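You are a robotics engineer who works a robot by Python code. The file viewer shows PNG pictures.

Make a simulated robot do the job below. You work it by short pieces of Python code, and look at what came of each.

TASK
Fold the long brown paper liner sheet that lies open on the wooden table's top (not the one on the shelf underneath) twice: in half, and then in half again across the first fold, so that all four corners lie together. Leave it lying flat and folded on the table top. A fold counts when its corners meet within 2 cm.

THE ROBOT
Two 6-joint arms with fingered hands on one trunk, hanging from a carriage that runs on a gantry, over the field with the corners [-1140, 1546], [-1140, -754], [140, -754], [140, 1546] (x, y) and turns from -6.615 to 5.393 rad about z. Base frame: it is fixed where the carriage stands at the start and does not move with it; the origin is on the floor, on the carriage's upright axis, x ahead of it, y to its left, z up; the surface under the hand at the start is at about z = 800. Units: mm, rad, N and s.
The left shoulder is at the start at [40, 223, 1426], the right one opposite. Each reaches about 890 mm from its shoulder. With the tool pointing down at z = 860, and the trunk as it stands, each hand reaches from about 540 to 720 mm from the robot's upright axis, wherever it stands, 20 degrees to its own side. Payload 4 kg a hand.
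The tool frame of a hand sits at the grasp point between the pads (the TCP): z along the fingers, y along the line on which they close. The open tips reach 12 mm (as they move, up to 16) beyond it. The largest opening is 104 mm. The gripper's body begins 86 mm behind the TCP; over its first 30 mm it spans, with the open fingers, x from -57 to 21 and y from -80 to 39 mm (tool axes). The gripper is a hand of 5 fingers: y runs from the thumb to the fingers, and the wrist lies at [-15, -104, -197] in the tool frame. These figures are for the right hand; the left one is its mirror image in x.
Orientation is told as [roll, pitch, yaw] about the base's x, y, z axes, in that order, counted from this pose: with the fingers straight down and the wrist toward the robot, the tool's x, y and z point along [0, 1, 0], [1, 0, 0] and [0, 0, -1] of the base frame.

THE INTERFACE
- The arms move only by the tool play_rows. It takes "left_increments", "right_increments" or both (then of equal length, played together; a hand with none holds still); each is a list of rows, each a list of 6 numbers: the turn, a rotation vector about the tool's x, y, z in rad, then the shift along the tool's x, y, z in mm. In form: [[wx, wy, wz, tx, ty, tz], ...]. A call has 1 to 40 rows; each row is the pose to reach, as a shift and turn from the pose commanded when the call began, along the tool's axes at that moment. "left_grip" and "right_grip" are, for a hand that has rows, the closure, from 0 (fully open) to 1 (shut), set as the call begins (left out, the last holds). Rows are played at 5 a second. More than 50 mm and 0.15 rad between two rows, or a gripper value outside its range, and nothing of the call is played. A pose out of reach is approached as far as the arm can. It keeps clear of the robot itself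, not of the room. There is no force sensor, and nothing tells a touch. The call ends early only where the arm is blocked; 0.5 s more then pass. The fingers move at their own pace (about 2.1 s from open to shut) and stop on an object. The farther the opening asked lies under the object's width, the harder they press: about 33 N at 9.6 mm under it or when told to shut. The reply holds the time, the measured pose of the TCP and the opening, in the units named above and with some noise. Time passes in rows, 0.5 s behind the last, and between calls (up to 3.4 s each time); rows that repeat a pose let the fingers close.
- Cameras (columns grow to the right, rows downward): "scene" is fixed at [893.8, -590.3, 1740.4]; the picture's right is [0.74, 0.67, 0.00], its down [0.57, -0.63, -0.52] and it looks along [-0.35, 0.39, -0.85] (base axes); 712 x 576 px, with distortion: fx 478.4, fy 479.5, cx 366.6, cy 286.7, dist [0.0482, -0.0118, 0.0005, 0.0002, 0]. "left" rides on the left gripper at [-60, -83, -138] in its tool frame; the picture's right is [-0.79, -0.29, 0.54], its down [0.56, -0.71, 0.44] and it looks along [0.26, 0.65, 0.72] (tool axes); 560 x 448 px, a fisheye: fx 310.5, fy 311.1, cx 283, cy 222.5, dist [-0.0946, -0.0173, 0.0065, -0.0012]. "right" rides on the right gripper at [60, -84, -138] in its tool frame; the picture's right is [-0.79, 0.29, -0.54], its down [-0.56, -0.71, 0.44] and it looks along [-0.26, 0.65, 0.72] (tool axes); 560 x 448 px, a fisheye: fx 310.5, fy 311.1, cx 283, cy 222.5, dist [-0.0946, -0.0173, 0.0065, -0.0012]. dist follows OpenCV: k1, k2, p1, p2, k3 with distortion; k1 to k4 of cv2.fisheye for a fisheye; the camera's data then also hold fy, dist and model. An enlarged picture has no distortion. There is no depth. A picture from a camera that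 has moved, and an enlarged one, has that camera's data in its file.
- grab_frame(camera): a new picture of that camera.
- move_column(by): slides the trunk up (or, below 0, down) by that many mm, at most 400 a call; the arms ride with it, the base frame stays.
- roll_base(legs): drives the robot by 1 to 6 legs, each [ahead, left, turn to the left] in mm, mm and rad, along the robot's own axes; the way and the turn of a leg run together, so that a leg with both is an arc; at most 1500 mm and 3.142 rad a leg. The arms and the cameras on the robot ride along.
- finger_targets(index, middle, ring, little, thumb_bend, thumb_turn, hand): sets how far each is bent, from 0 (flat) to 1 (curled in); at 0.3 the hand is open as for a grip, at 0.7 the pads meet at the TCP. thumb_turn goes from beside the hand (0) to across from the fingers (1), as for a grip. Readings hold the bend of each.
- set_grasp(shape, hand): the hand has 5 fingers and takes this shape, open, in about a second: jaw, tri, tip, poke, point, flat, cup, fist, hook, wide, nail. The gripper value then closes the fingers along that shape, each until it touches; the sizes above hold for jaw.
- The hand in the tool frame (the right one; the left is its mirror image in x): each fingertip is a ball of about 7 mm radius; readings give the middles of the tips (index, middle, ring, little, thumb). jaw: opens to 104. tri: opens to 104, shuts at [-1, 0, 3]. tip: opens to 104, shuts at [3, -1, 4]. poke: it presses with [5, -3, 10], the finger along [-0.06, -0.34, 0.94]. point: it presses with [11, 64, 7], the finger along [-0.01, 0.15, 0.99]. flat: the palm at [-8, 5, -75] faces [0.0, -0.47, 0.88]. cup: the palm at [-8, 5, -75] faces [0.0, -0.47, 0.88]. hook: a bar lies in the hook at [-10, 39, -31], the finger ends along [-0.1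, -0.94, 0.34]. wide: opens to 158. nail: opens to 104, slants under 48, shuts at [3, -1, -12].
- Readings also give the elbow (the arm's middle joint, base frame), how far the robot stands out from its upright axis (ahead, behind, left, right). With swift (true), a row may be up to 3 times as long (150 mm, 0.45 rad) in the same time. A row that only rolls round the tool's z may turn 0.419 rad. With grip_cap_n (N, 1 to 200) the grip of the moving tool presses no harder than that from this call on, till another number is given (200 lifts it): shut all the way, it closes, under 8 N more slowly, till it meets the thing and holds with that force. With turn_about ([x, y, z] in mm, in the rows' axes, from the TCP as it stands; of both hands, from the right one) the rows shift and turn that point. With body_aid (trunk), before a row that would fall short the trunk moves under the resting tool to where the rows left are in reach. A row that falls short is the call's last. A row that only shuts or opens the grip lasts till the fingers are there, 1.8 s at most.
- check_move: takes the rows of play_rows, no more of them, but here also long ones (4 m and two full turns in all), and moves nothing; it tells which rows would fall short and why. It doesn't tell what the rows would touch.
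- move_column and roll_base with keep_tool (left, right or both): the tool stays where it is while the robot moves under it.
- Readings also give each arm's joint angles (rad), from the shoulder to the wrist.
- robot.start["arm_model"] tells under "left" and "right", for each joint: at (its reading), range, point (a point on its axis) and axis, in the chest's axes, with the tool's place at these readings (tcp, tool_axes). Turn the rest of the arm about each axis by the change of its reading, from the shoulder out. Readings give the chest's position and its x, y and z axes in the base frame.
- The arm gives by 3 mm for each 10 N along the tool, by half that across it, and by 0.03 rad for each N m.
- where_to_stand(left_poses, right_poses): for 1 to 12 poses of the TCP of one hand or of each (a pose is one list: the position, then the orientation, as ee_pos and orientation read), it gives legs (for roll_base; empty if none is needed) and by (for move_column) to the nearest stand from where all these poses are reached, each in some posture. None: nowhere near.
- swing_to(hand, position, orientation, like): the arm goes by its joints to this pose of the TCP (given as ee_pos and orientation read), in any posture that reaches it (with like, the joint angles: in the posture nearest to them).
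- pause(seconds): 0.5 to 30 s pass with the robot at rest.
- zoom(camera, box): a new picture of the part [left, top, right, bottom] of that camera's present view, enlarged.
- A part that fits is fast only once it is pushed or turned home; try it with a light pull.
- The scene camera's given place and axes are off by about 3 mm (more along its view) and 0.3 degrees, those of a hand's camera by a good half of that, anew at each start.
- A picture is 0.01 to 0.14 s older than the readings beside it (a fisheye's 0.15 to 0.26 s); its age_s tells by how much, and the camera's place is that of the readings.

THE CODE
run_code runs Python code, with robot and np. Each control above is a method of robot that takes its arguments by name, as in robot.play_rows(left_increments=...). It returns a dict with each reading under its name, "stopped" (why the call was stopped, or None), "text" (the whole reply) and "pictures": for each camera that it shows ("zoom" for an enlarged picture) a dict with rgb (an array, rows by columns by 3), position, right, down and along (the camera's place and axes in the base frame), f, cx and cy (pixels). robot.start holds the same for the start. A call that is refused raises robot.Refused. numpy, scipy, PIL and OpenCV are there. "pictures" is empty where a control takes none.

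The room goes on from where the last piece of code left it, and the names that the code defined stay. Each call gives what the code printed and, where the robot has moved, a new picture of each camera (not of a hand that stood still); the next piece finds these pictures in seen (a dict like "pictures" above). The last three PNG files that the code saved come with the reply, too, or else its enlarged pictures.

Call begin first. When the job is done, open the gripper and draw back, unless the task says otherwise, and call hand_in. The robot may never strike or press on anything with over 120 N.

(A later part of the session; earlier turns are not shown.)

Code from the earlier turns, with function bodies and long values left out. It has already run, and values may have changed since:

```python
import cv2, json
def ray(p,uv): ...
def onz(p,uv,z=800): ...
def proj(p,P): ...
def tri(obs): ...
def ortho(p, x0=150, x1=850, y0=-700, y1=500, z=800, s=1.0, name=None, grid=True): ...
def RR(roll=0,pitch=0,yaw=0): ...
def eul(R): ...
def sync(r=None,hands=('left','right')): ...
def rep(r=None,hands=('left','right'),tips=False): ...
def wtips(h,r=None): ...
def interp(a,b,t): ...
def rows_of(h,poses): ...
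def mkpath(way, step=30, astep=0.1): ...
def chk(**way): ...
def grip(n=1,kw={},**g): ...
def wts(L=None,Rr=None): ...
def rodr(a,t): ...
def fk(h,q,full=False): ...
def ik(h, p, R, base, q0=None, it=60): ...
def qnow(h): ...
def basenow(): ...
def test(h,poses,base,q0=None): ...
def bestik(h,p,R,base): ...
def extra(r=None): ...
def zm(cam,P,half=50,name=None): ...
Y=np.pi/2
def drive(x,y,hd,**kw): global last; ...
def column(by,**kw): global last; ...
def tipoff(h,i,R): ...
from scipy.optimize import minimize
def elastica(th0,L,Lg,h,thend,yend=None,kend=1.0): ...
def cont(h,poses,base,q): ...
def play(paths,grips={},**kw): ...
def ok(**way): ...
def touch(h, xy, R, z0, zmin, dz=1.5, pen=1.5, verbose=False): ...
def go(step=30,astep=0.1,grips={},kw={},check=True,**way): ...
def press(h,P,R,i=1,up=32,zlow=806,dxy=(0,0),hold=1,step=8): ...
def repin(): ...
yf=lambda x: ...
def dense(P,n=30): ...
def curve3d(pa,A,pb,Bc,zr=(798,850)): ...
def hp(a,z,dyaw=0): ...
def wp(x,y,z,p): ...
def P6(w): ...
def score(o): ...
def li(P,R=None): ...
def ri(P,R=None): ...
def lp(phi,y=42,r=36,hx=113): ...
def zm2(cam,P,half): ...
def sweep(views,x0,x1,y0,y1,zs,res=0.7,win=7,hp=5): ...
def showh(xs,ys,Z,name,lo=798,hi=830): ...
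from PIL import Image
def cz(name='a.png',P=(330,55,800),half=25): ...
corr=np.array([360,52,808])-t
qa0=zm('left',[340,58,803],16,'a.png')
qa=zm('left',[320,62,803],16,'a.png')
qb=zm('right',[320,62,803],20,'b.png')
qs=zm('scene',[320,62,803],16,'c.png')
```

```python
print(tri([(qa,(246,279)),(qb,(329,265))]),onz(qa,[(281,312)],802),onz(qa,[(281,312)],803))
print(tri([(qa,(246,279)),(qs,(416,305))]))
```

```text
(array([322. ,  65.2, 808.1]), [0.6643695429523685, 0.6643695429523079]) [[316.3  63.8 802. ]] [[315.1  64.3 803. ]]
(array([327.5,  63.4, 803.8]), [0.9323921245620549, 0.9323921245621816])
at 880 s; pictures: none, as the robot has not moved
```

```python
def flap(Lc,Lg=60.,N=40,over=25):
    # arc from clamp (s=0, pointing -x, flat) to the contact; follower normal force at tip. returns list of (tip angle, x, z, F)
    ds=Lc/N; B=Lg**3; out=[]; th=np.zeros(N)
    shapes=[]
    for a in np.radians(np.arange(10,231,10)):
        F=out[-1][3] if out else 20.
        lo,hi=0,600
        best=None
        for it in range(18):
            F=(lo+hi)/2
            fy,fz=-F*np.sin(a),F*np.cos(a)-over   # y along initial direction
            def f(t):
                z=np.cumsum(np.sin(t))*ds; y=np.cumsum(np.cos(t))*ds; d=np.diff(np.r_[0,t])
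                E=0.5*B*np.sum(d**2)/ds+np.sum(z)*ds-fy*y[-1]-fz*z[-1]
                g=B*d/ds; g[:-1]-=B*d[1:]/ds
                neg=np.minimum(z,0); E+=15*np.sum(neg**2); gz=np.full(N,ds)+30*neg; gz[-1]-=fz
                g+=np.cumsum(gz[::-1])[::-1]*np.cos(t)*ds+fy*np.sin(t)*ds
                return E/1e4,g/1e4
            t=minimize(f,th,jac=True,method='L-BFGS-B',options=dict(maxiter=800,ftol=1e-13,gtol=1e-7)).x
            if t[-1]>a: hi=F
            else: lo=F
        th=t; y=np.sum(np.cos(t))*ds; z=np.sum(np.sin(t))*ds
        out.append((np.degrees(t[-1]),y,z,F)); shapes.append(t.copy())
    return np.array(out),shapes
fo,sh=flap(175.)
print(fo.round(0))
```

```text
[[  10.  175.    7.   65.]
 [  20.  173.   16.   75.]
 [  30.  170.   27.   81.]
 [  40.  165.   37.   85.]
 [  41.  165.   37.   90.]
 [   3.  175.    1.   99.]
 [   8.  175.    4.  144.]
 [   8.  175.    4.  234.]
 [  -2.  175.   -1.  600.]
 [-177. -157.   -1.  600.]
 [-174. -157.   -2.  600.]
 [-171. -157.   -3.  600.]
 [-168. -156.   -4.  600.]
 [-166. -155.   -5.  600.]
 [-163. -154.   -6.  600.]
 [-160. -152.   -7.  600.]
 [-156. -149.   -8.  600.]
 [-152. -144.   -8.  600.]
 [ -22.  174.   -7.  600.]
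 [ -19.  174.   -7.  600.]
 [ -17.  174.   -6.  600.]
 [ -14.  175.   -5.  600.]
 [ -12.  175.   -4.  600.]]
at 880 s; pictures: none, as the robot has not moved
```

```python
def shoot(a,F,Lc,Lg=60.,over=25,ds=0.5):
    B=Lg**3; th=a; k=-over**2/2*np.cos(a)/B; y=z=0; pts=[(0,0)]
    s=0
    while s<Lc:
        Fy=-F*np.sin(a); Fz=F*np.cos(a)-over-s
        k-=ds*(Fy*np.sin(th)-Fz*np.cos(th))/B
        th-=ds*k; y+=ds*np.cos(th); z+=ds*np.sin(th); s+=ds; pts.append((y,z))
        if th<0: return -1,s,y,z,pts
        if k<0 and s>60 and th<np.pi/2: return 1,s,y,z,pts
    return 1,s,y,z,pts
def flap(Lc,Lg=60.):
    out=[]
    for a in np.radians(np.arange(10,221,10)):
        lo,hi=0,None
        for F in np.arange(5,500,5.):
            if shoot(a,F,Lc,Lg)[0]<0: hi=F; break
            lo=F
        if hi is None: continue
        for _ in range(14):
            F=(lo+hi)/2
            if shoot(a,F,Lc,Lg)[0]<0: hi=F
            else: lo=F
        _,s,y,z,pts=shoot(a,hi,Lc,Lg)
        out.append((np.degrees(a),y+Lc-s,z,hi,s,z-min(p[1] for p in pts)))
    return np.array(out)
for Lc in (175,215): print(flap(Lc).round(0))
```

```text
[[ 10. 174.   8.  70.  84.   8.]
 [ 20. 173.  18.  78. 100.  18.]
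 [ 30. 169.  29.  83. 109.  29.]
 [ 40. 164.  39.  86. 114.  39.]
 [ 50. 158.  49.  89. 118.  49.]
 [ 60. 151.  57.  91. 119.  57.]
 [ 70. 143.  64.  93. 119.  64.]
 [ 80. 135.  69.  96. 119.  69.]
 [ 90. 126.  73.  98. 118.  73.]
 [100. 117.  75. 102. 117.  75.]
 [110. 108.  76. 106. 116.  76.]
 [120. 100.  75. 112. 114.  75.]
 [130.  92.  73. 121. 113.  73.]
 [140.  86.  69. 133. 110.  69.]
 [150.  82.  64. 153. 107.  64.]
 [160.  82.  57. 190. 101.  57.]
 [170.  89.  46. 285.  89.  46.]]
[[ 10. 214.   8.  70.  84.   8.]
 [ 20. 213.  18.  78. 100.  18.]
 [ 30. 209.  29.  83. 109.  29.]
 [ 40. 204.  39.  86. 114.  39.]
 [ 50. 198.  49.  89. 118.  49.]
 [ 60. 191.  57.  91. 119.  57.]
 [ 70. 183.  64.  93. 119.  64.]
 [ 80. 175.  69.  96. 119.  69.]
 [ 90. 166.  73.  98. 118.  73.]
 [100. 157.  75. 102. 117.  75.]
 [110. 148.  76. 106. 116.  76.]
 [120. 140.  75. 112. 114.  75.]
 [130. 132.  73. 121. 113.  73.]
 [140. 126.  69. 133. 110.  69.]
 [150. 122.  64. 153. 107.  64.]
 [160. 122.  57. 190. 101.  57.]
 [170. 129.  46. 285.  89.  46.]]
at 880 s; pictures: none, as the robot has not moved
```

```python
def pinned(th,Lc,yt,zt,Lg=60.,over=30):
    N=len(th); ds=Lc/N; B=Lg**3; K=200.
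    def f(t):
        z=np.cumsum(np.sin(t))*ds; y=np.cumsum(np.cos(t))*ds; d=np.diff(np.r_[0,t])
        E=0.5*B*np.sum(d**2)/ds+np.sum(z)*ds+0.5*K*((y[-1]-yt)**2+(z[-1]-zt)**2)
        g=B*d/ds; g[:-1]-=B*d[1:]/ds
        neg=np.minimum(z,0); E+=15*np.sum(neg**2); gz=np.full(N,ds)+30*neg; gz[-1]+=K*(z[-1]-zt)
        g+=np.cumsum(gz[::-1])[::-1]*np.cos(t)*ds-K*(y[-1]-yt)*np.sin(t)*ds
        return E/1e4,g/1e4
    t=minimize(f,th,jac=True,method='L-BFGS-B',options=dict(maxiter=3000,maxfun=6000,ftol=1e-14,gtol=1e-8)).x
    z=np.cumsum(np.sin(t))*ds; y=np.cumsum(np.cos(t))*ds
    F=np.array([K*(yt-y[-1]),K*(zt-z[-1])+over]); a=t[-1]
    Fn=F@[-np.sin(a),np.cos(a)]; Ft=F@[np.cos(a),np.sin(a)]
    return t,y,z,F,Fn,Ft
import matplotlib; matplotlib.use('Agg'); import matplotlib.pyplot as plt
fig,ax=plt.subplots(3,1,figsize=(8,10))
for k,(cl,r,H) in enumerate([(85,88,70),(85,88,85),(85,88,60)]):
    Lc=cl+r; th=np.linspace(0,0.2,36); print('---',cl,r,H)
    for ph in np.radians(np.arange(15,181,15)):
        yt=cl+r*np.cos(ph)*(1 if ph<np.pi/2 else 1); zt=H*np.sin(ph)+ (8*ph/np.pi)
        th,y,z,F,Fn,Ft=pinned(th,Lc,yt,zt)
        print(int(np.degrees(ph)),round(yt-cl),round(zt),'ang',int(np.degrees(th[-1])),'F',F.round(0),'Fn',round(Fn),'ratio',round(Ft/Fn,2),'max hinge',round(np.degrees(np.abs(np.diff(th)).max()*20.7/(Lc/36))))
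        ax[k].plot(y-cl,z)
    ax[k].set_aspect('equal')
plt.savefig('a.png',dpi=70)
```

```text
Traceback (most recent call last):
  File "code154", line 16, in <module>
    import matplotlib; matplotlib.use('Agg'); import matplotlib.pyplot as plt
    ^^^^^^^^^^^^^^^^^
ModuleNotFoundError: No module named 'matplotlib'
at 880 s; pictures: none, as the robot has not moved
```

```python
im=np.full((900,700,3),255,np.uint8)
for k,(cl,r,H) in enumerate([(85,88,70),(85,88,85),(85,88,60)]):
    Lc=cl+r; th=np.linspace(0,0.2,36); print('---',cl,r,H)
    for ph in np.radians(np.arange(15,181,15)):
        yt=cl+r*np.cos(ph); zt=H*np.sin(ph)+ (8*ph/np.pi)
        th,y,z,F,Fn,Ft=pinned(th,Lc,yt,zt)
        print(int(round(np.degrees(ph))),round(yt-cl),round(zt),'ang',int(np.degrees(th[-1])),'F',F.round(0),'Fn',round(Fn),'ratio',round(Ft/Fn,2),'max hinge',round(np.degrees(np.abs(np.diff(th)).max()*20.7/(Lc/36))))
        cv2.polylines(im,[np.stack([350-(y-cl)*3,290+300*k-z*3],1).astype(np.int32)],False,(0,0,0))
Image.fromarray(im).save('a.png')
```

```text
--- 85 88 70
15 85 19 ang 22 F [-39.  73.] Fn 82 ratio -0.1 max hinge 7
30 76 36 ang 44 F [-124.   33.] Fn 110 ratio -0.58 max hinge 15
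45 62 51 ang 67 F [-142.   -8.] Fn 129 ratio -0.47 max hinge 22
60 44 63 ang 89 F [-132.  -37.] Fn 132 ratio -0.28 max hinge 28
75 23 71 ang 110 F [-112.  -54.] Fn 124 ratio -0.09 max hinge 34
90 0 74 ang 130 F [-90. -64.] Fn 110 ratio 0.09 max hinge 38
105 -23 72 ang 148 F [-67. -69.] Fn 94 ratio 0.23 max hinge 42
120 -44 66 ang 166 F [-46. -71.] Fn 80 ratio 0.35 max hinge 46
135 -62 55 ang 183 F [-25. -72.] Fn 70 ratio 0.42 max hinge 49
150 -76 42 ang 200 F [ -4. -72.] Fn 66 ratio 0.44 max hinge 52
165 -85 25 ang 217 F [ 18. -71.] Fn 68 ratio 0.42 max hinge 56
180 -88 8 ang 235 F [ 44. -68.] Fn 75 ratio 0.41 max hinge 60
--- 85 88 85
15 85 23 ang 22 F [ 67. 104.] Fn 70 ratio 1.45 max hinge 6
30 76 44 ang 40 F [  3. 101.] Fn 75 ratio 0.89 max hinge 10
45 62 62 ang 59 F [-43.  80.] Fn 78 ratio 0.6 max hinge 15
60 44 76 ang 78 F [-67.  56.] Fn 77 ratio 0.53 max hinge 19
75 23 85 ang 97 F [-77.  31.] Fn 72 ratio 0.57 max hinge 25
90 0 89 ang 116 F [-77.   8.] Fn 66 ratio 0.62 max hinge 30
105 -23 87 ang 134 F [-71. -14.] Fn 60 ratio 0.67 max hinge 35
120 -44 79 ang 153 F [-57. -34.] Fn 55 ratio 0.66 max hinge 40
135 -62 66 ang 173 F [-39. -50.] Fn 54 ratio 0.6 max hinge 45
150 -76 49 ang 192 F [-15. -62.] Fn 57 ratio 0.5 max hinge 50
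165 -85 29 ang 213 F [ 12. -69.] Fn 64 ratio 0.43 max hinge 55
180 -88 8 ang 235 F [ 44. -68.] Fn 75 ratio 0.41 max hinge 60
--- 85 88 60
15 85 16 ang 22 F [-119.   52.] Fn 93 ratio -0.98 max hinge 8
30 76 31 ang 48 F [-233.  -30.] Fn 154 ratio -1.15 max hinge 19
45 62 44 ang 74 F [-227.  -95.] Fn 194 ratio -0.78 max hinge 29
60 44 55 ang 99 F [-182. -126.] Fn 200 ratio -0.48 max hinge 37
75 23 61 ang 121 F [-132. -130.] Fn 181 ratio -0.24 max hinge 42
90 0 64 ang 141 F [ -91. -122.] Fn 152 ratio -0.04 max hinge 45
105 -23 63 ang 159 F [ -59. -109.] Fn 123 ratio 0.13 max hinge 48
120 -44 57 ang 175 F [-34. -96.] Fn 99 ratio 0.27 max hinge 50
135 -62 48 ang 190 F [-14. -86.] Fn 82 ratio 0.36 max hinge 52
150 -76 37 ang 205 F [  4. -78.] Fn 72 ratio 0.41 max hinge 54
165 -85 23 ang 219 F [ 23. -72.] Fn 70 ratio 0.41 max hinge 57
180 -88 8 ang 235 F [ 44. -68.] Fn 75 ratio 0.41 max hinge 60
at 880 s; pictures: a.png
```

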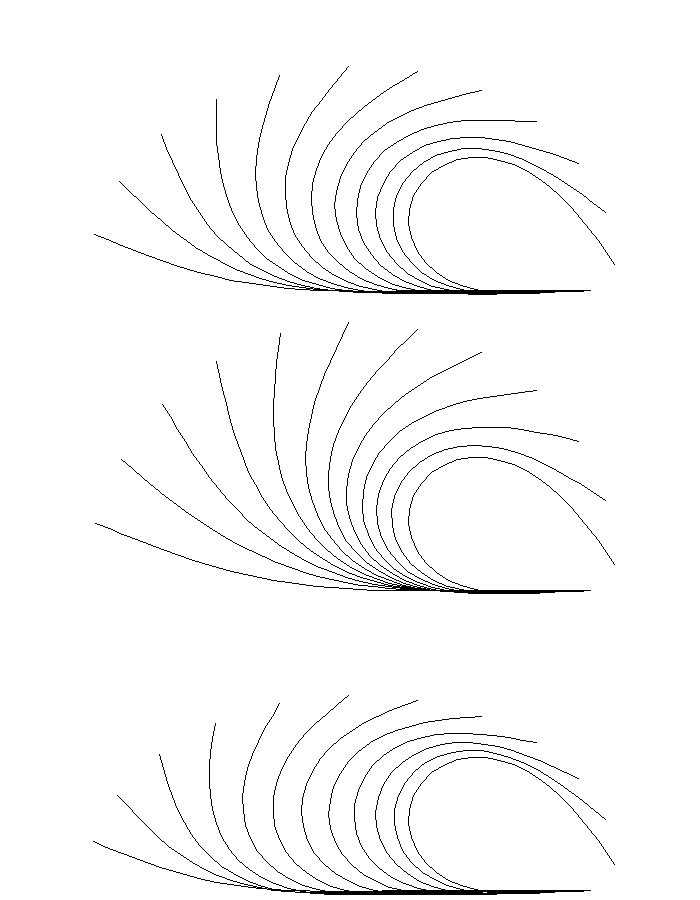

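```python
go(right=[ri((330,-60,920))],step=20)
last=robot.set_grasp(shape='flat',hand='right')
print(last['right_fingertips'],last['right_bend'])
lo_=np.array(last['left_fingertips'][1]); ro_=np.array(last['right_fingertips'][1])
def lf(P,pitch,yaw=-0.38):
    R=RR(0,pitch,yaw); return (np.array(P,float)-R@lo_,R)
def rf(P,pitch=0.1,yaw=Y):
    R=RR(0,pitch,yaw); return (np.array(P,float)-R@ro_,R)
yp=-235
Lp=[lf((40,yp,830),-0.3),lf((87,yp,780),-0.3),lf((150,yp,865),-0.1),lf((230,yp,875),0.2),lf((280,yp,808),0.5)]
Rps=[rf((315,-320,850),0.1,Y+0.1),rf((315,-320,807),0.1,Y+0.1),rf((273,-326,807)),rf((273,-380,830))]
res=[]
for cz_ in (1284,1360):
 for bx in (-450,-380,-310,-240):
  for by in (-600,-520,-440,-360):
    for hd in (0,0.2,0.4,0.6):
      b=(bx,by,hd,cz_); good=True; mm=9; j2=9
      for h,Ps in (('left',Lp),('right',Rps)):
        q=qnow(h)
        for p,R in Ps:
            q,e,m,_=ik(h,p,R,b,q,40)
            if e>0.01: good=False;break
            mm=min(mm,m); j2=min(j2,q[1])
        if not good: break
      if good: res.append((round(j2,2),round(mm,2),b))
res.sort(key=lambda r:-r[0])
for r in res[:12]: print(r)
```

```text
[[15.1, 93.9, -21.7], [-9.5, 104.9, -18.1], [-34.4, 95.5, -21.7], [-57.8, 70.3, -29.9], [46.6, 52.9, -46.2]] [0.02, 0.01, 0.02, 0.07, 0.34, 0.04]
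(np.float64(-0.24), 0.16, (-310, -600, 0.4, 1284))
(np.float64(-0.31), 0.09, (-240, -600, 0.4, 1360))
(np.float64(-0.31), 0.09, (-240, -520, 0.4, 1360))
(np.float64(-0.32), 0.08, (-240, -440, 0.2, 1360))
(np.float64(-0.33), 0.08, (-240, -600, 0.6, 1360))
(np.float64(-0.34), 0.06, (-310, -520, 0.4, 1284))
(np.float64(-0.34), 0.07, (-310, -440, 0.2, 1284))
(np.float64(-0.35), 0.05, (-310, -600, 0.6, 1284))
(np.float64(-0.35), 0.05, (-240, -520, 0.2, 1360))
(np.float64(-0.36), 0.04, (-240, -600, 0.4, 1284))
(np.float64(-0.36), 0.04, (-240, -600, 0.6, 1284))
(np.float64(-0.36), 0.04, (-240, -520, 0.4, 1284))
at 884 s; pictures: scene, right
```

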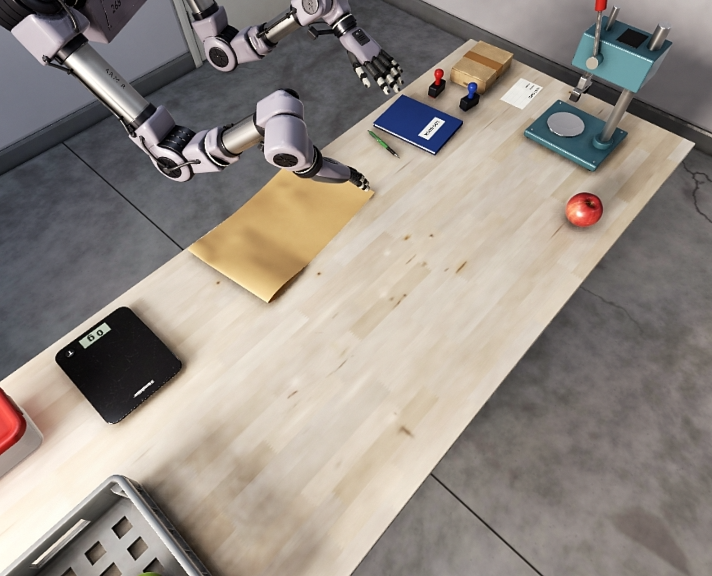

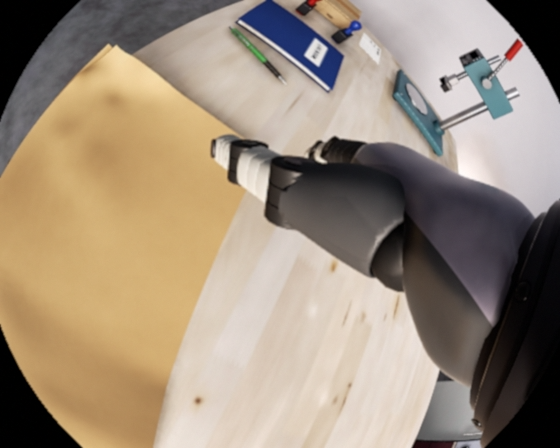

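```python
def search(Lp,Rps,czs=(1284,1360),bxs=(-450,-380,-310,-240),bys=(-650,-580,-510,-440,-370),hds=(0,0.2,0.4,0.6),n=6):
    res=[]
    for cz_ in czs:
     for bx in bxs:
      for by in bys:
        for hd in hds:
          b=(bx,by,hd,cz_); good=True; mm=9; j2={'left':9,'right':9}
          for h,Ps in (('left',Lp),('right',Rps)):
            q=qnow(h)
            for p,R in Ps:
                q,e,m,_=ik(h,p,R,b,q,30)
                if e>0.01: good=False;break
                mm=min(mm,m); j2[h]=min(j2[h],q[1])
            if not good: break
          if good: res.append((round(float(min(j2.values())),2),round(float(j2['left']),2),round(float(j2['right']),2),round(mm,2),b))
    res.sort(key=lambda r:-r[0])
    for r in res[:n]: print(r)
for yp,yw in ((-190,-0.4),(-190,-0.7),(-235,-0.8)):
    print(yp,yw)
    Lp=[lf((40,yp,830),-0.3,-0.4),lf((87,yp,780),-0.3,-0.4),lf((150,yp,865),-0.15,yw),lf((255,yp,860),0.15,yw)]
    Rps=[rf((273,-326,807),0.05,Y),rf((273,-380,830),0.05,Y)]
    search(Lp,Rps,n=4)
```

```text
-190 -0.4
(-0.1, -0.1, -0.08, 0.3, (-310, -650, 0.6, 1360))
(-0.11, -0.07, -0.11, 0.29, (-380, -580, 0.4, 1284))
(-0.11, -0.11, -0.1, 0.29, (-310, -650, 0.6, 1284))
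(-0.13, -0.12, -0.13, 0.27, (-310, -440, 0.2, 1360))
-190 -0.7
(-0.08, -0.08, -0.06, 0.32, (-310, -510, 0.4, 1360))
(-0.09, -0.09, -0.07, 0.31, (-310, -510, 0.4, 1284))
(-0.1, -0.04, -0.1, 0.3, (-380, -440, 0.2, 1284))
(-0.11, -0.0, -0.11, 0.29, (-380, -580, 0.4, 1284))
-235 -0.8
(-0.11, -0.06, -0.11, 0.29, (-380, -580, 0.4, 1284))
(-0.11, -0.11, -0.1, 0.29, (-380, -440, 0.2, 1284))
(-0.13, -0.09, -0.13, 0.27, (-310, -440, 0.2, 1360))
(-0.14, -0.12, -0.14, 0.26, (-240, -510, 0.4, 1360))
at 884 s; pictures: none, as the robot has not moved
```

```python
print(last['left_elbow'],last['right_elbow'])
column(36)
drive(-340,-530,0.42)
last=robot.finger_targets(index=0.05,middle=0.0,ring=0.04,little=0.03,hand='right')
print(last['right_fingertips'],last['right_bend'])
print((np.array(last['right_fingertips'])@RR(0,0.05,Y).T).round(1))
qs=zm('scene',[230,-150,800],130)
ortho(qs,20,420,-450,150,s=1.6,name='c.png')
```

```text
[-231.6, 73.3, 959.4] [58.3, -278.2, 1003.7]
chest [-273.2, -168.9, 1317.0] None
base [-339.7, -533.1, 0.424] [-342.7, -534.7, 1317.8] None
[[14.3, 91.1, -19.0], [-10.5, 106.2, -20.1], [-34.9, 93.8, -18.1], [-59.4, 73.5, -34.2], [40.1, 55.6, -46.4]] [0.05, 0.0, 0.03, 0.03, 0.7, 0.0]
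[[-14.3  91.9  14.4]
 [ 10.5 107.1  14.8]
 [ 34.9  94.6  13.4]
 [ 59.4  75.1  30.5]
 [-40.1  57.8  43.6]]
at 889 s; pictures: scene, right, left, c.png
```

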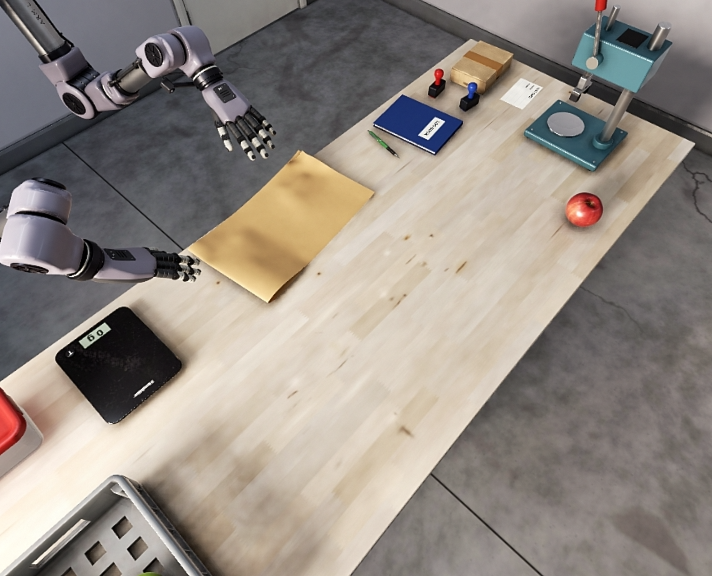

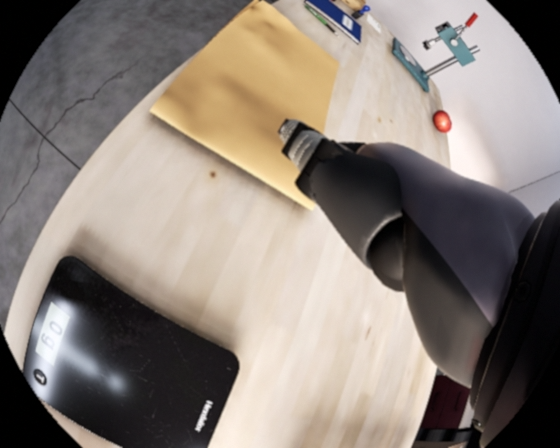

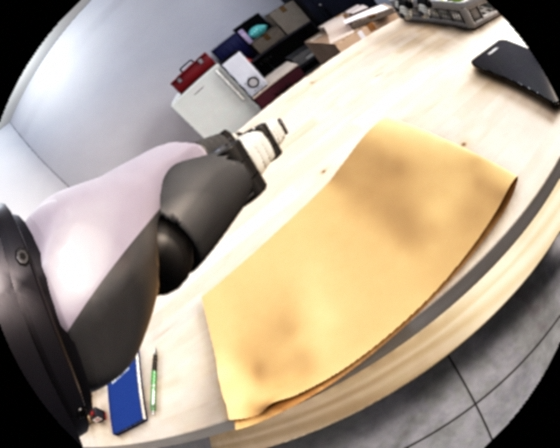

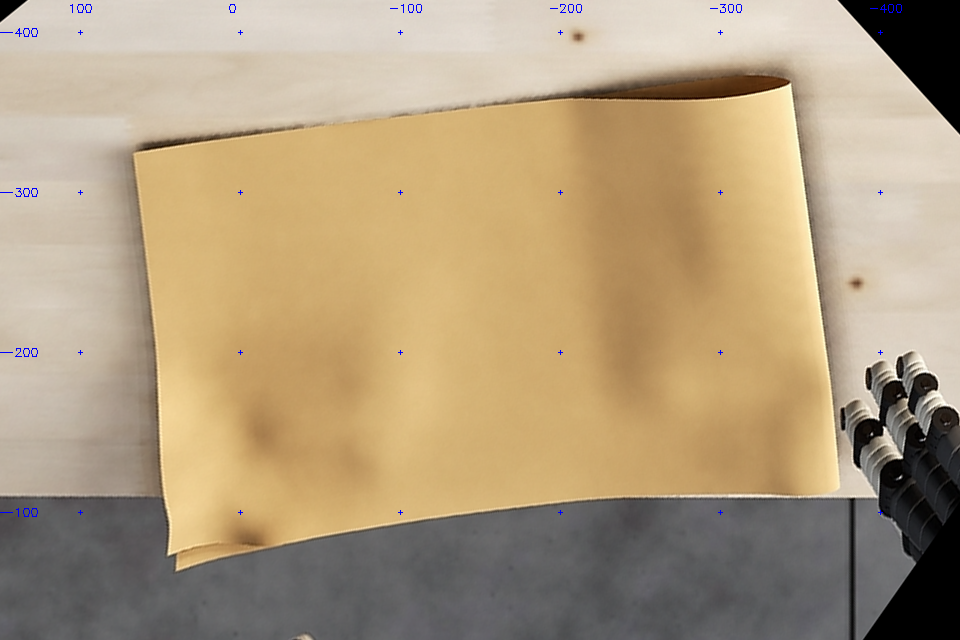

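```python
ro_=np.array(last['right_fingertips'][1])
def rot2(P,a,C=(195,50)):
    c,s=np.cos(a),np.sin(a); d=np.array(P[:2])-C; return np.array([C[0]+c*d[0]-s*d[1],C[1]+s*d[0]+c*d[1]])
PIN=np.array([273,-327.])
def pinpose(a,z): return rf((*rot2(PIN,a),z),0.05,Y+a)
print(ok(right=[pinpose(.127,880),pinpose(.127,808),pinpose(0,808)]))
go(right=[pinpose(.127,880),pinpose(.127,840)])
go(right=[pinpose(.127,808.5)],step=6)
rep(hands=('right',),tips=True)
qs=zm('scene',[300,-320,800],70,'a.png')
```

```text
right hand would fall short: row 2 (row 2: the arm is stretched; short by 42.0 mm and 0.0 rad; another posture of the arm reaches the last pose; with body_aid the robot looks for a place from which th
right hand would fall short: row 2 (row 2: the arm is stretched; short by 10.0 mm and 0.0 rad; the last pose is in reach with the trunk moved by -150.0 mm; with body_aid the robot looks for a place fr
Traceback (most recent call last):
  File "code159", line 8, in <module>
    go(right=[pinpose(.127,880),pinpose(.127,840)])
    ~~^^^^^^^^^^^^^^^^^^^^^^^^^^^^^^^^^^^^^^^^^^^^^
  File "code36", line 6, in go
    if 'every row' not in t: print(t); raise RuntimeError('not in reach')
                                       ^^^^^^^^^^^^^^^^^^^^^^^^^^^^^^^^^^
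RuntimeError: not in reach
at 889 s; pictures: scene
```

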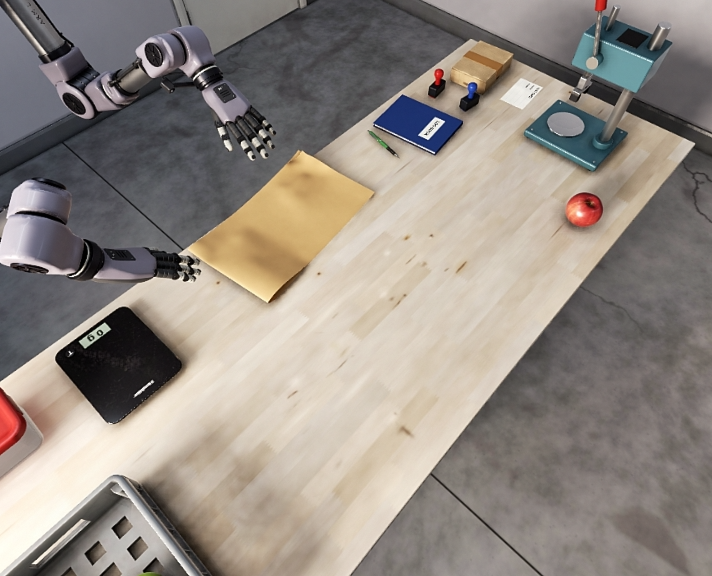

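```python
PIN=np.array([200,-327.])
print(ok(right=[pinpose(.127,880),pinpose(.127,808),pinpose(0,808),rf((273,-327,840),0.05),rf((273,-327,806),0.05)]))
go(right=[pinpose(.127,880),pinpose(.127,840)])
go(right=[pinpose(.127,808.5)],step=6)
rep(hands=('right',),tips=True)
qs=zm('scene',[260,-320,800],70,'a.png')
```

```text
every row is in reach
right [ 250.8 -430.7  794.4] d [-0.1  0.2  0.7] ori [-0.002, 0.051, 1.694] w 37.0 bend [0.04, 0.0, 0.03, 0.03, 0.7, 0.0]
   tips [[225.3, -341.2, 808.7], [248.0, -323.1, 809.1], [273.8, -332.5, 807.8], [300.4, -348.8, 824.9], [203.8, -378.2, 837.8]]
at 893 s; pictures: scene, right, a.png
```

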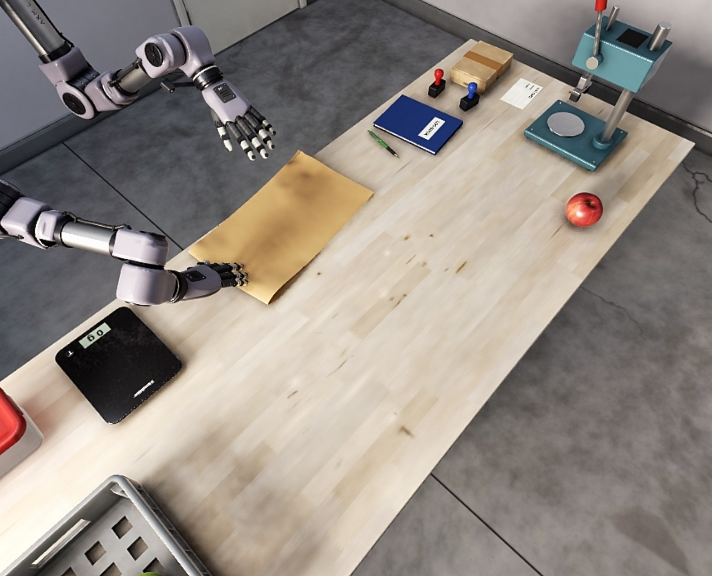

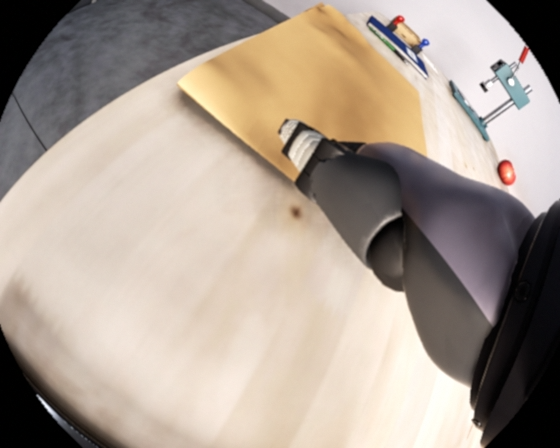

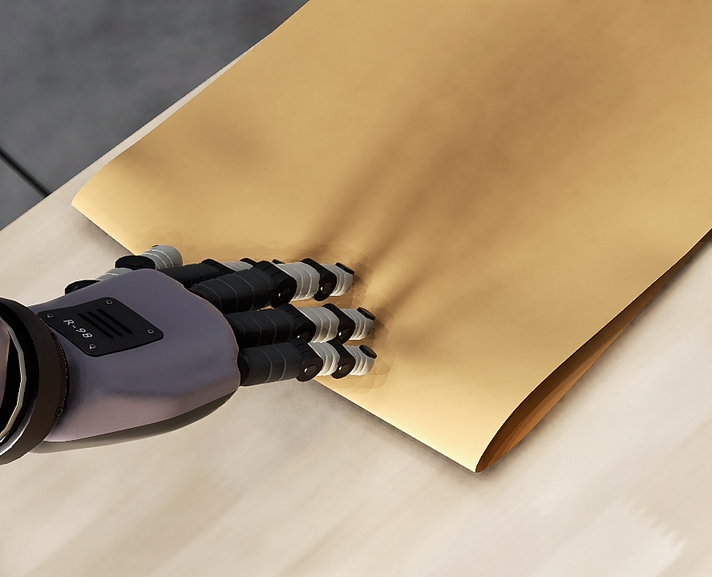

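```python
go(right=[pinpose(.127,807)],step=6)
play({'right':[pinpose(a,807) for a in np.linspace(.127,0,11)[1:]]})
rep(hands=('right',),tips=True)
go(right=[pinpose(0,840)],step=6)
qs=zm('scene',[200,-150,800],140)
ortho(qs,20,420,-450,150,s=1.6,name='c.png')
qa=zm('left',[110,-150,800],150,'a.png')
```

```text
right [ 189.3 -434.1  792.1] d [-0.2 -0.  -0.1] ori [-0.001, 0.044, 1.567] w 37.0 bend [0.04, 0.0, 0.03, 0.03, 0.7, 0.0]
   tips [[175.0, -341.0, 807.1], [200.2, -327.2, 807.5], [224.5, -339.7, 806.1], [248.9, -359.4, 823.1], [149.4, -376.4, 836.0]]
at 898 s; pictures: scene, right, c.png, a.png
```

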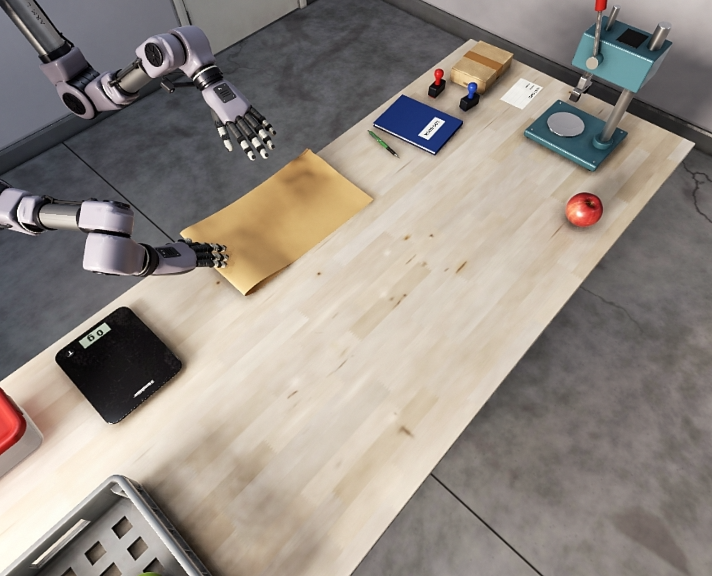

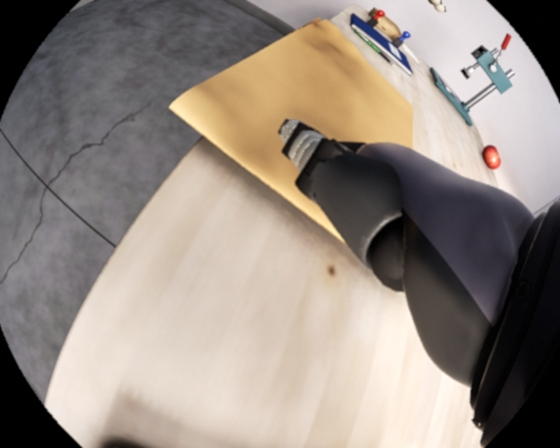

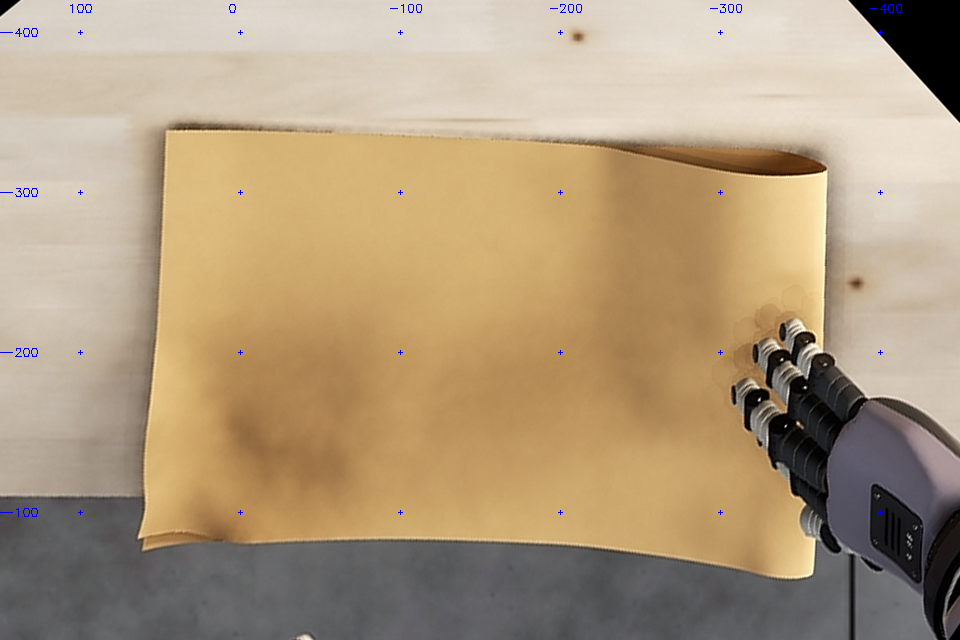

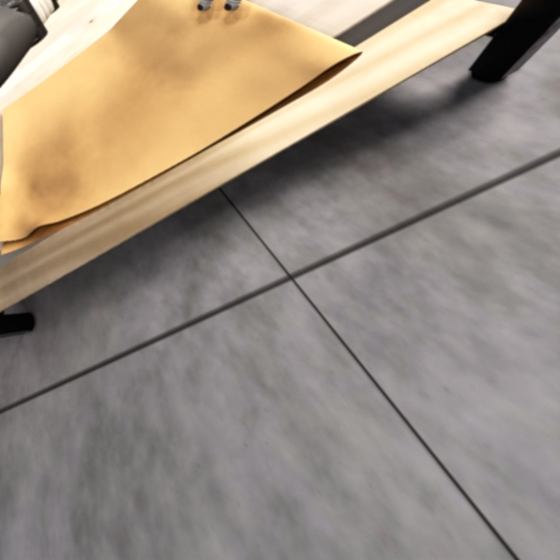

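```python
go(right=[rf((275,-326,845),0.05,Y-0.04)],step=15)
go(right=[rf((275,-326,807),0.05,Y-0.04)],step=6)
go(right=[rf((270,-326,807),0.05,Y)],step=1.5)
go(right=[rf((270,-326,806),0.05,Y)],step=1.5)
rep(hands=('right',),tips=True)
qs=zm('scene',[200,-150,800],140)
ortho(qs,20,420,-450,150,s=1.6,name='c.png')
yp=-200
print(ok(left=[lf((100,-150,920),-0.3,-0.3),lf((30,yp,860),-0.3,-0.45),lf((30,yp,778),-0.3,-0.45),lf((87,yp,778),-0.3,-0.45),lf((110,yp,845),-0.25,-0.45),lf((190,yp,878),-0.1,-0.5),lf((260,yp,850),0.2,-0.6),lf((280,yp,807),0.5,-0.7)]))
```

```text
right [ 260.  -430.7  793.7] d [0.5 2.4 2.5] ori [-0.003, 0.048, 1.568] w 37.0 bend [0.04, 0.0, 0.03, 0.03, 0.7, 0.0]
   tips [[245.0, -337.4, 807.6], [270.7, -323.7, 808.7], [295.1, -336.2, 807.4], [319.5, -355.8, 824.5], [219.9, -372.8, 837.3]]
left hand would fall short: row 8 (row 8: the arm is stretched; short by 11.0 mm and 0.087 rad; the last pose is in reach with the trunk moved by -100.0 mm; with body_aid the robot looks for a place f
at 902 s; pictures: scene, right, c.png
```

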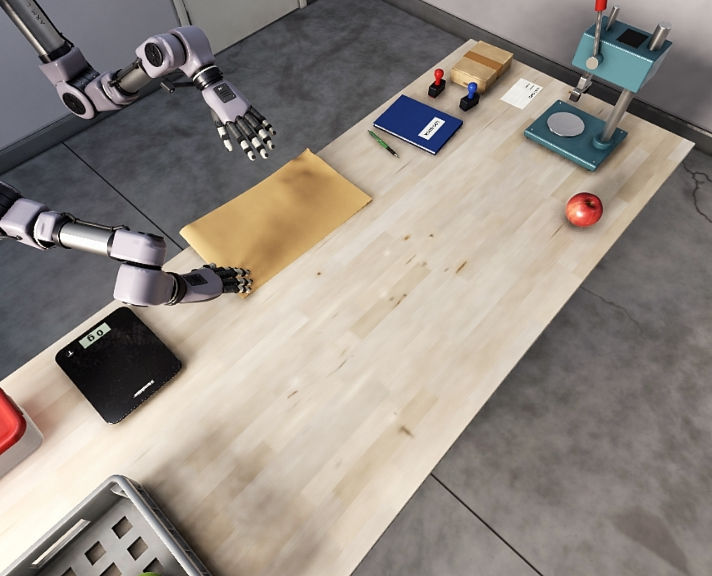

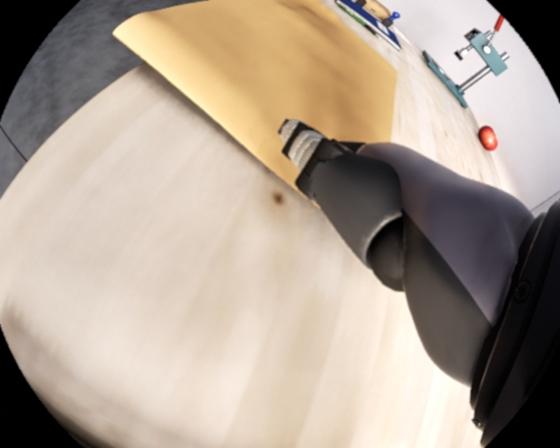

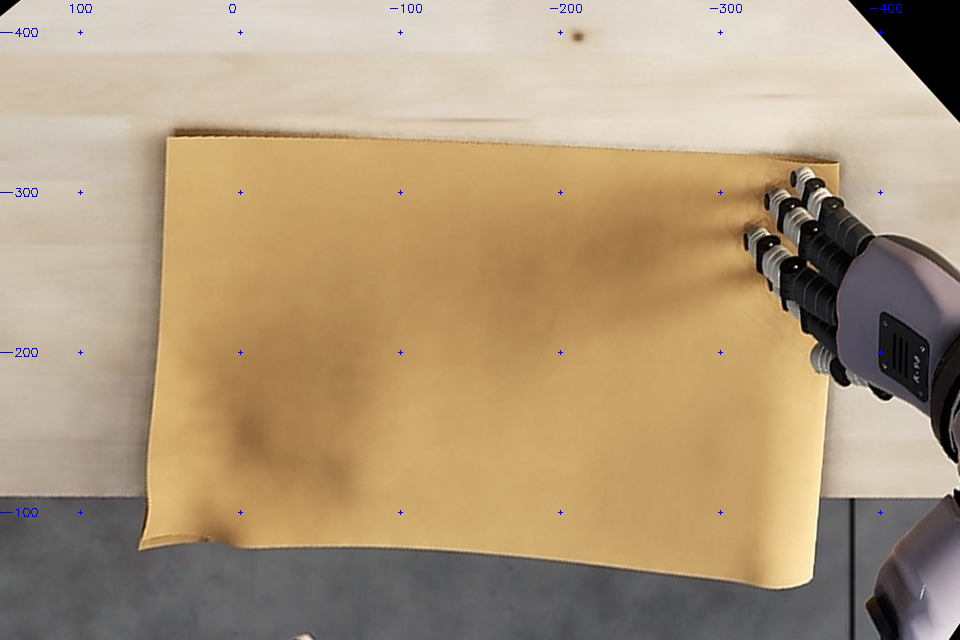

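```python
qs=zm('scene',[335,45,803],16,'a.png')
qa=zm('left',[330,48,803],20,'b.png')
for pe,ye in ((0.5,-0.5),(0.4,-0.5),(0.35,-0.45),(0.4,-0.38)):
    print(pe,ye,ok(left=[lf((100,-150,920),-0.3,-0.3),lf((30,yp,860),-0.3,-0.45),lf((30,yp,778),-0.3,-0.45),lf((87,yp,778),-0.3,-0.45),lf((110,yp,845),-0.25,-0.45),lf((190,yp,878),-0.1,-0.45),lf((260,yp,850),0.2,ye),lf((285,yp,806),pe,ye)]))
```

```text
0.5 -0.5 left hand would fall short: row 8 (row 8: the arm is stretched; short by 6.0 mm and 0.052 rad; the last pose is in reach with the trunk moved by -50.0 mm; with body_aid the robot looks for a place fro
0.4 -0.5 every row is in reach
0.35 -0.45 every row is in reach
0.4 -0.38 every row is in reach
at 902 s; pictures: scene, a.png, b.png
```

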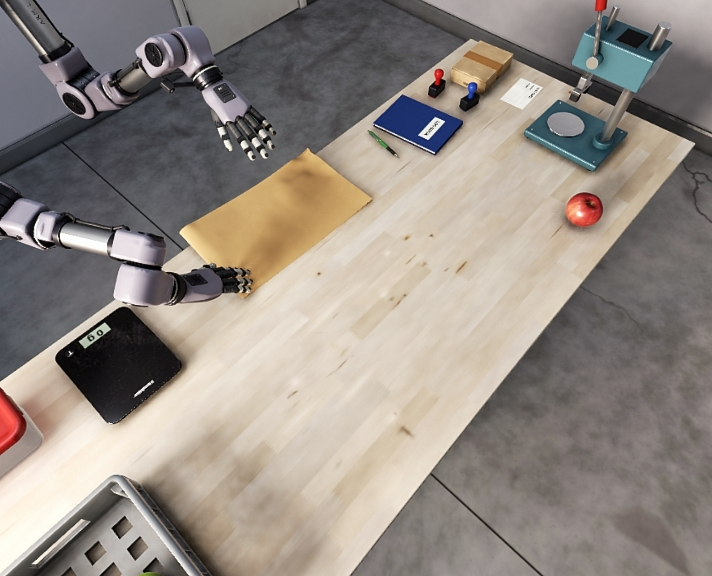

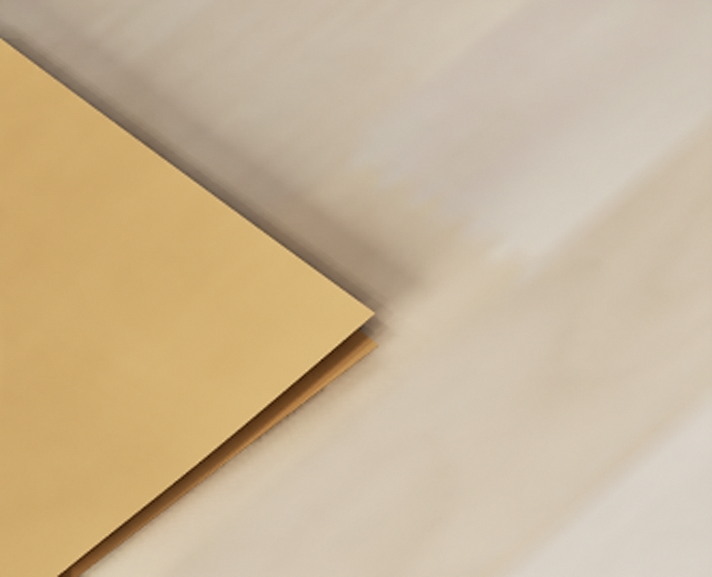

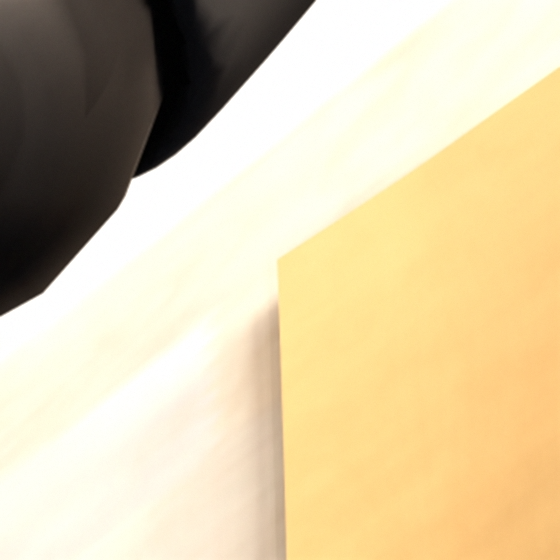

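```python
print(onz(qs,[(374,313)],807),onz(qs,[(377,347)],802), tri([(qs,(374,313)),(qa,(278,259))]))
go(left=[lf((100,-150,920),-0.3,-0.3),lf((25,yp,860),-0.3,-0.45)])
go(left=[lf((25,yp,778),-0.3,-0.45)],step=20)
qa=zm('left',[70,yp,800],120,'a.png')
qb=zm('right',[70,yp,800],70,'b.png')
rep(hands=('left',),tips=True)
```

```text
[[339.5  41.  807. ]] [[341.8  39.2 802. ]] (array([336.5,  46. , 803.7]), [2.384362059601241, 2.3843620596011714])
left [ -64.7 -168.6  728.8] d [ 1.2 -0.7  1.7] ori [-0.002, -0.299, -0.447] w 0.0 bend [0.0, 0.0, 0.01, 0.0, 0.7, 0.01]
   tips [[5.6, -219.1, 780.5], [26.4, -200.5, 779.6], [27.7, -174.5, 780.5], [16.3, -142.0, 785.5], [-47.3, -222.9, 790.5]]
at 906 s; pictures: scene, left, a.png, b.png
```

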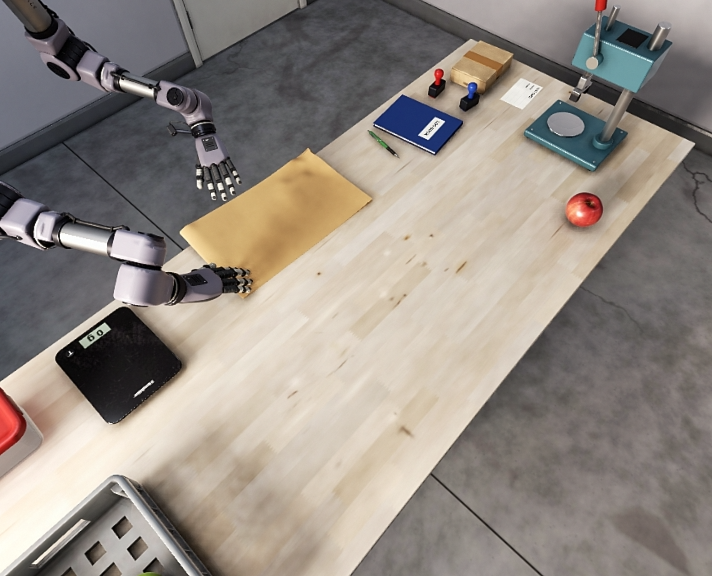

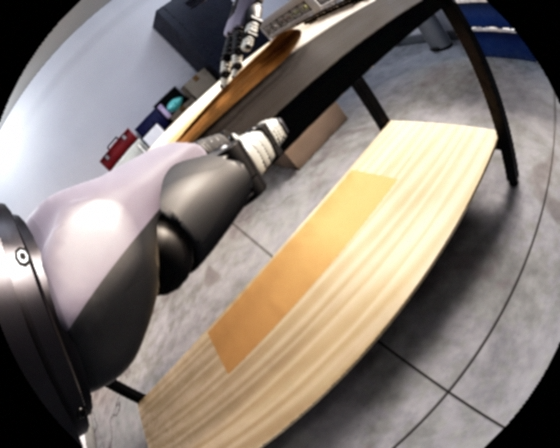

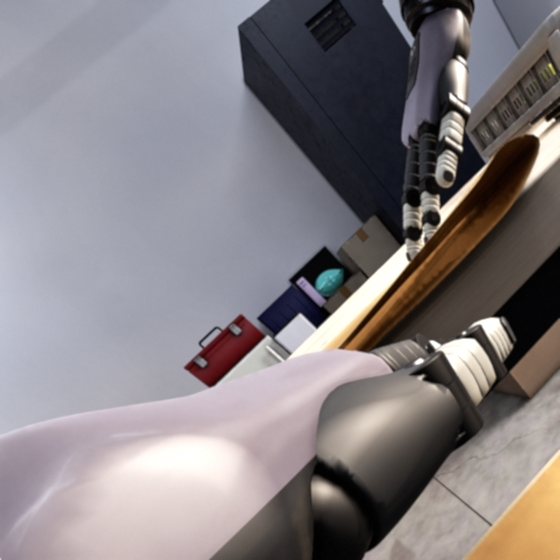

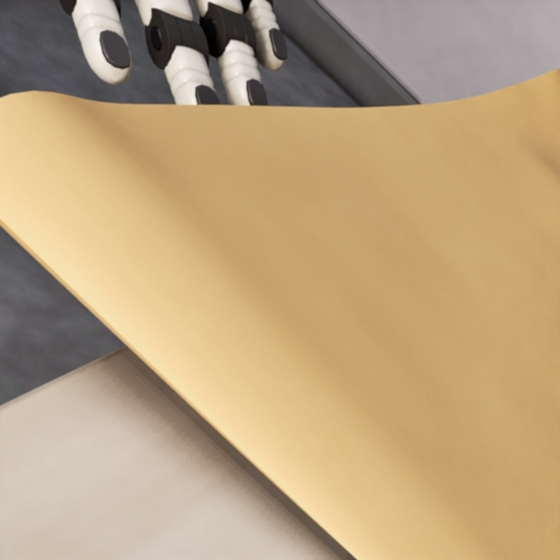

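```python
lo_=np.array(last['left_fingertips'][1])
C2=197.
def arc(ph,C=None,r0=109.,dr=16.,Hf=0.80,y=None):
    C=C2 if C is None else C
    ph=np.radians(ph); r=r0-dr*ph/np.pi; a=min(1.42*ph,np.pi*1.05)
    x=C-r*np.cos(ph); z=802+Hf*r*np.sin(ph)
    x-=8*np.sin(a); z-=8*np.cos(a)
    pitch=np.interp(np.degrees(ph),[0,45,90,135,165,180],[-0.3,-0.27,-0.12,0.15,0.35,0.4])
    return lf((x,yp if y is None else y,z),pitch,-0.45)
for ph in (0,10,20,30,45,60,90,120,150,165,180):
    p,R=arc(ph); print(ph,(p+R@lo_).round(0))
go(left=[lf((86,yp,779),-0.3,-0.45)],step=10)
rep(hands=('left',),tips=True)
go(left=[lf((86,yp,797),-0.3,-0.45)],step=5)
play({'left':[arc(ph) for ph in np.arange(8,36,3)]})
rep(hands=('left',),tips=True)
qb=zm('right',[110,yp,840],150,'b.png')
qs=zm('scene',[170,-150,820],130,'a.png')
```

```text
0 [  88. -200.  794.]
10 [  89. -200.  809.]
20 [  92. -200.  824.]
30 [  99. -200.  839.]
45 [ 116. -200.  858.]
60 [ 137. -200.  873.]
90 [ 191. -200.  888.]
120 [ 245. -200.  878.]
150 [ 281. -200.  848.]
165 [ 289. -200.  829.]
180 [ 291. -200.  810.]
left [  -4.6 -167.4  729.8] d [0.3 0.5 1.7] ori [-0.002, -0.299, -0.447] w 0.0 bend [0.0, 0.0, 0.01, 0.0, 0.7, 0.01]
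   tips [[65.7, -217.9, 781.5], [86.5, -199.3, 780.6], [87.8, -173.3, 781.5], [76.4, -140.8, 786.5], [12.8, -221.7, 791.5]]
left [  11.6 -166.6  795.8] d [-0.6  0.8 -1. ] ori [-0.001, -0.281, -0.448] w 0.0 bend [0.0, 0.0, 0.01, 0.0, 0.7, 0.01]
   tips [[82.7, -217.6, 846.0], [103.4, -199.0, 844.9], [104.8, -173.0, 846.0], [93.5, -140.6, 851.5], [30.0, -221.4, 856.7]]
at 912 s; pictures: scene, left, b.png, a.png
```

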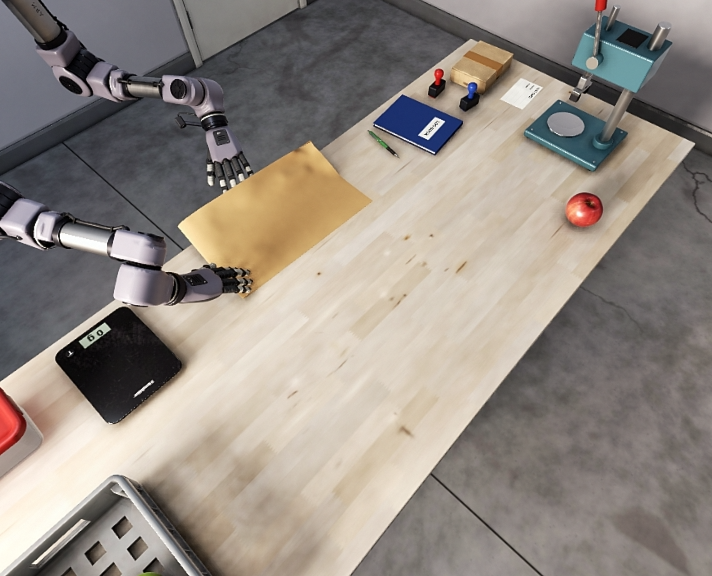

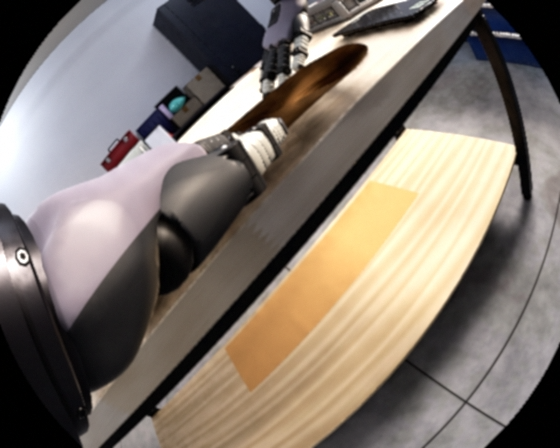

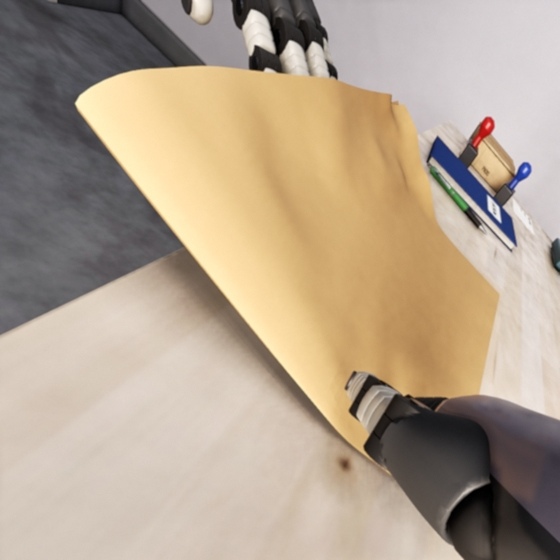

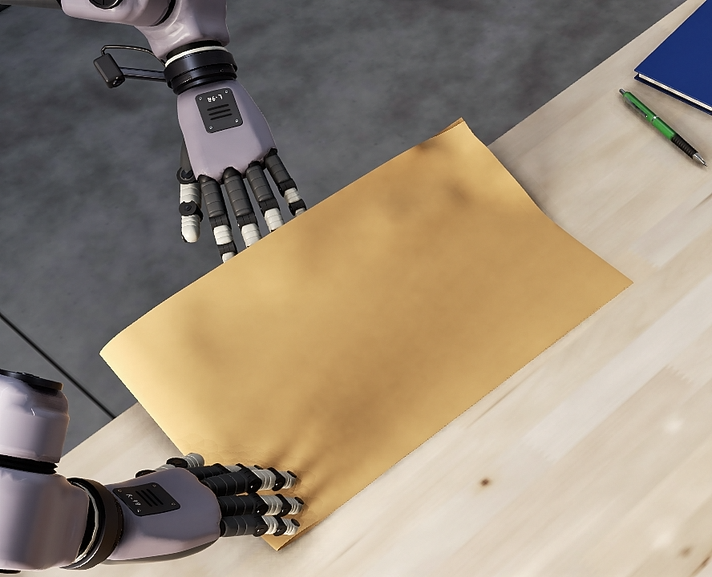

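```python
play({'left':[arc(ph) for ph in np.arange(38,63,3)]})
qb=zm('right',[150,yp-60,840],150,'b.png')
qs=zm('scene',[190,-150,820],130,'a.png')
```

```text
at 915 s; pictures: scene, left, b.png, a.png
```

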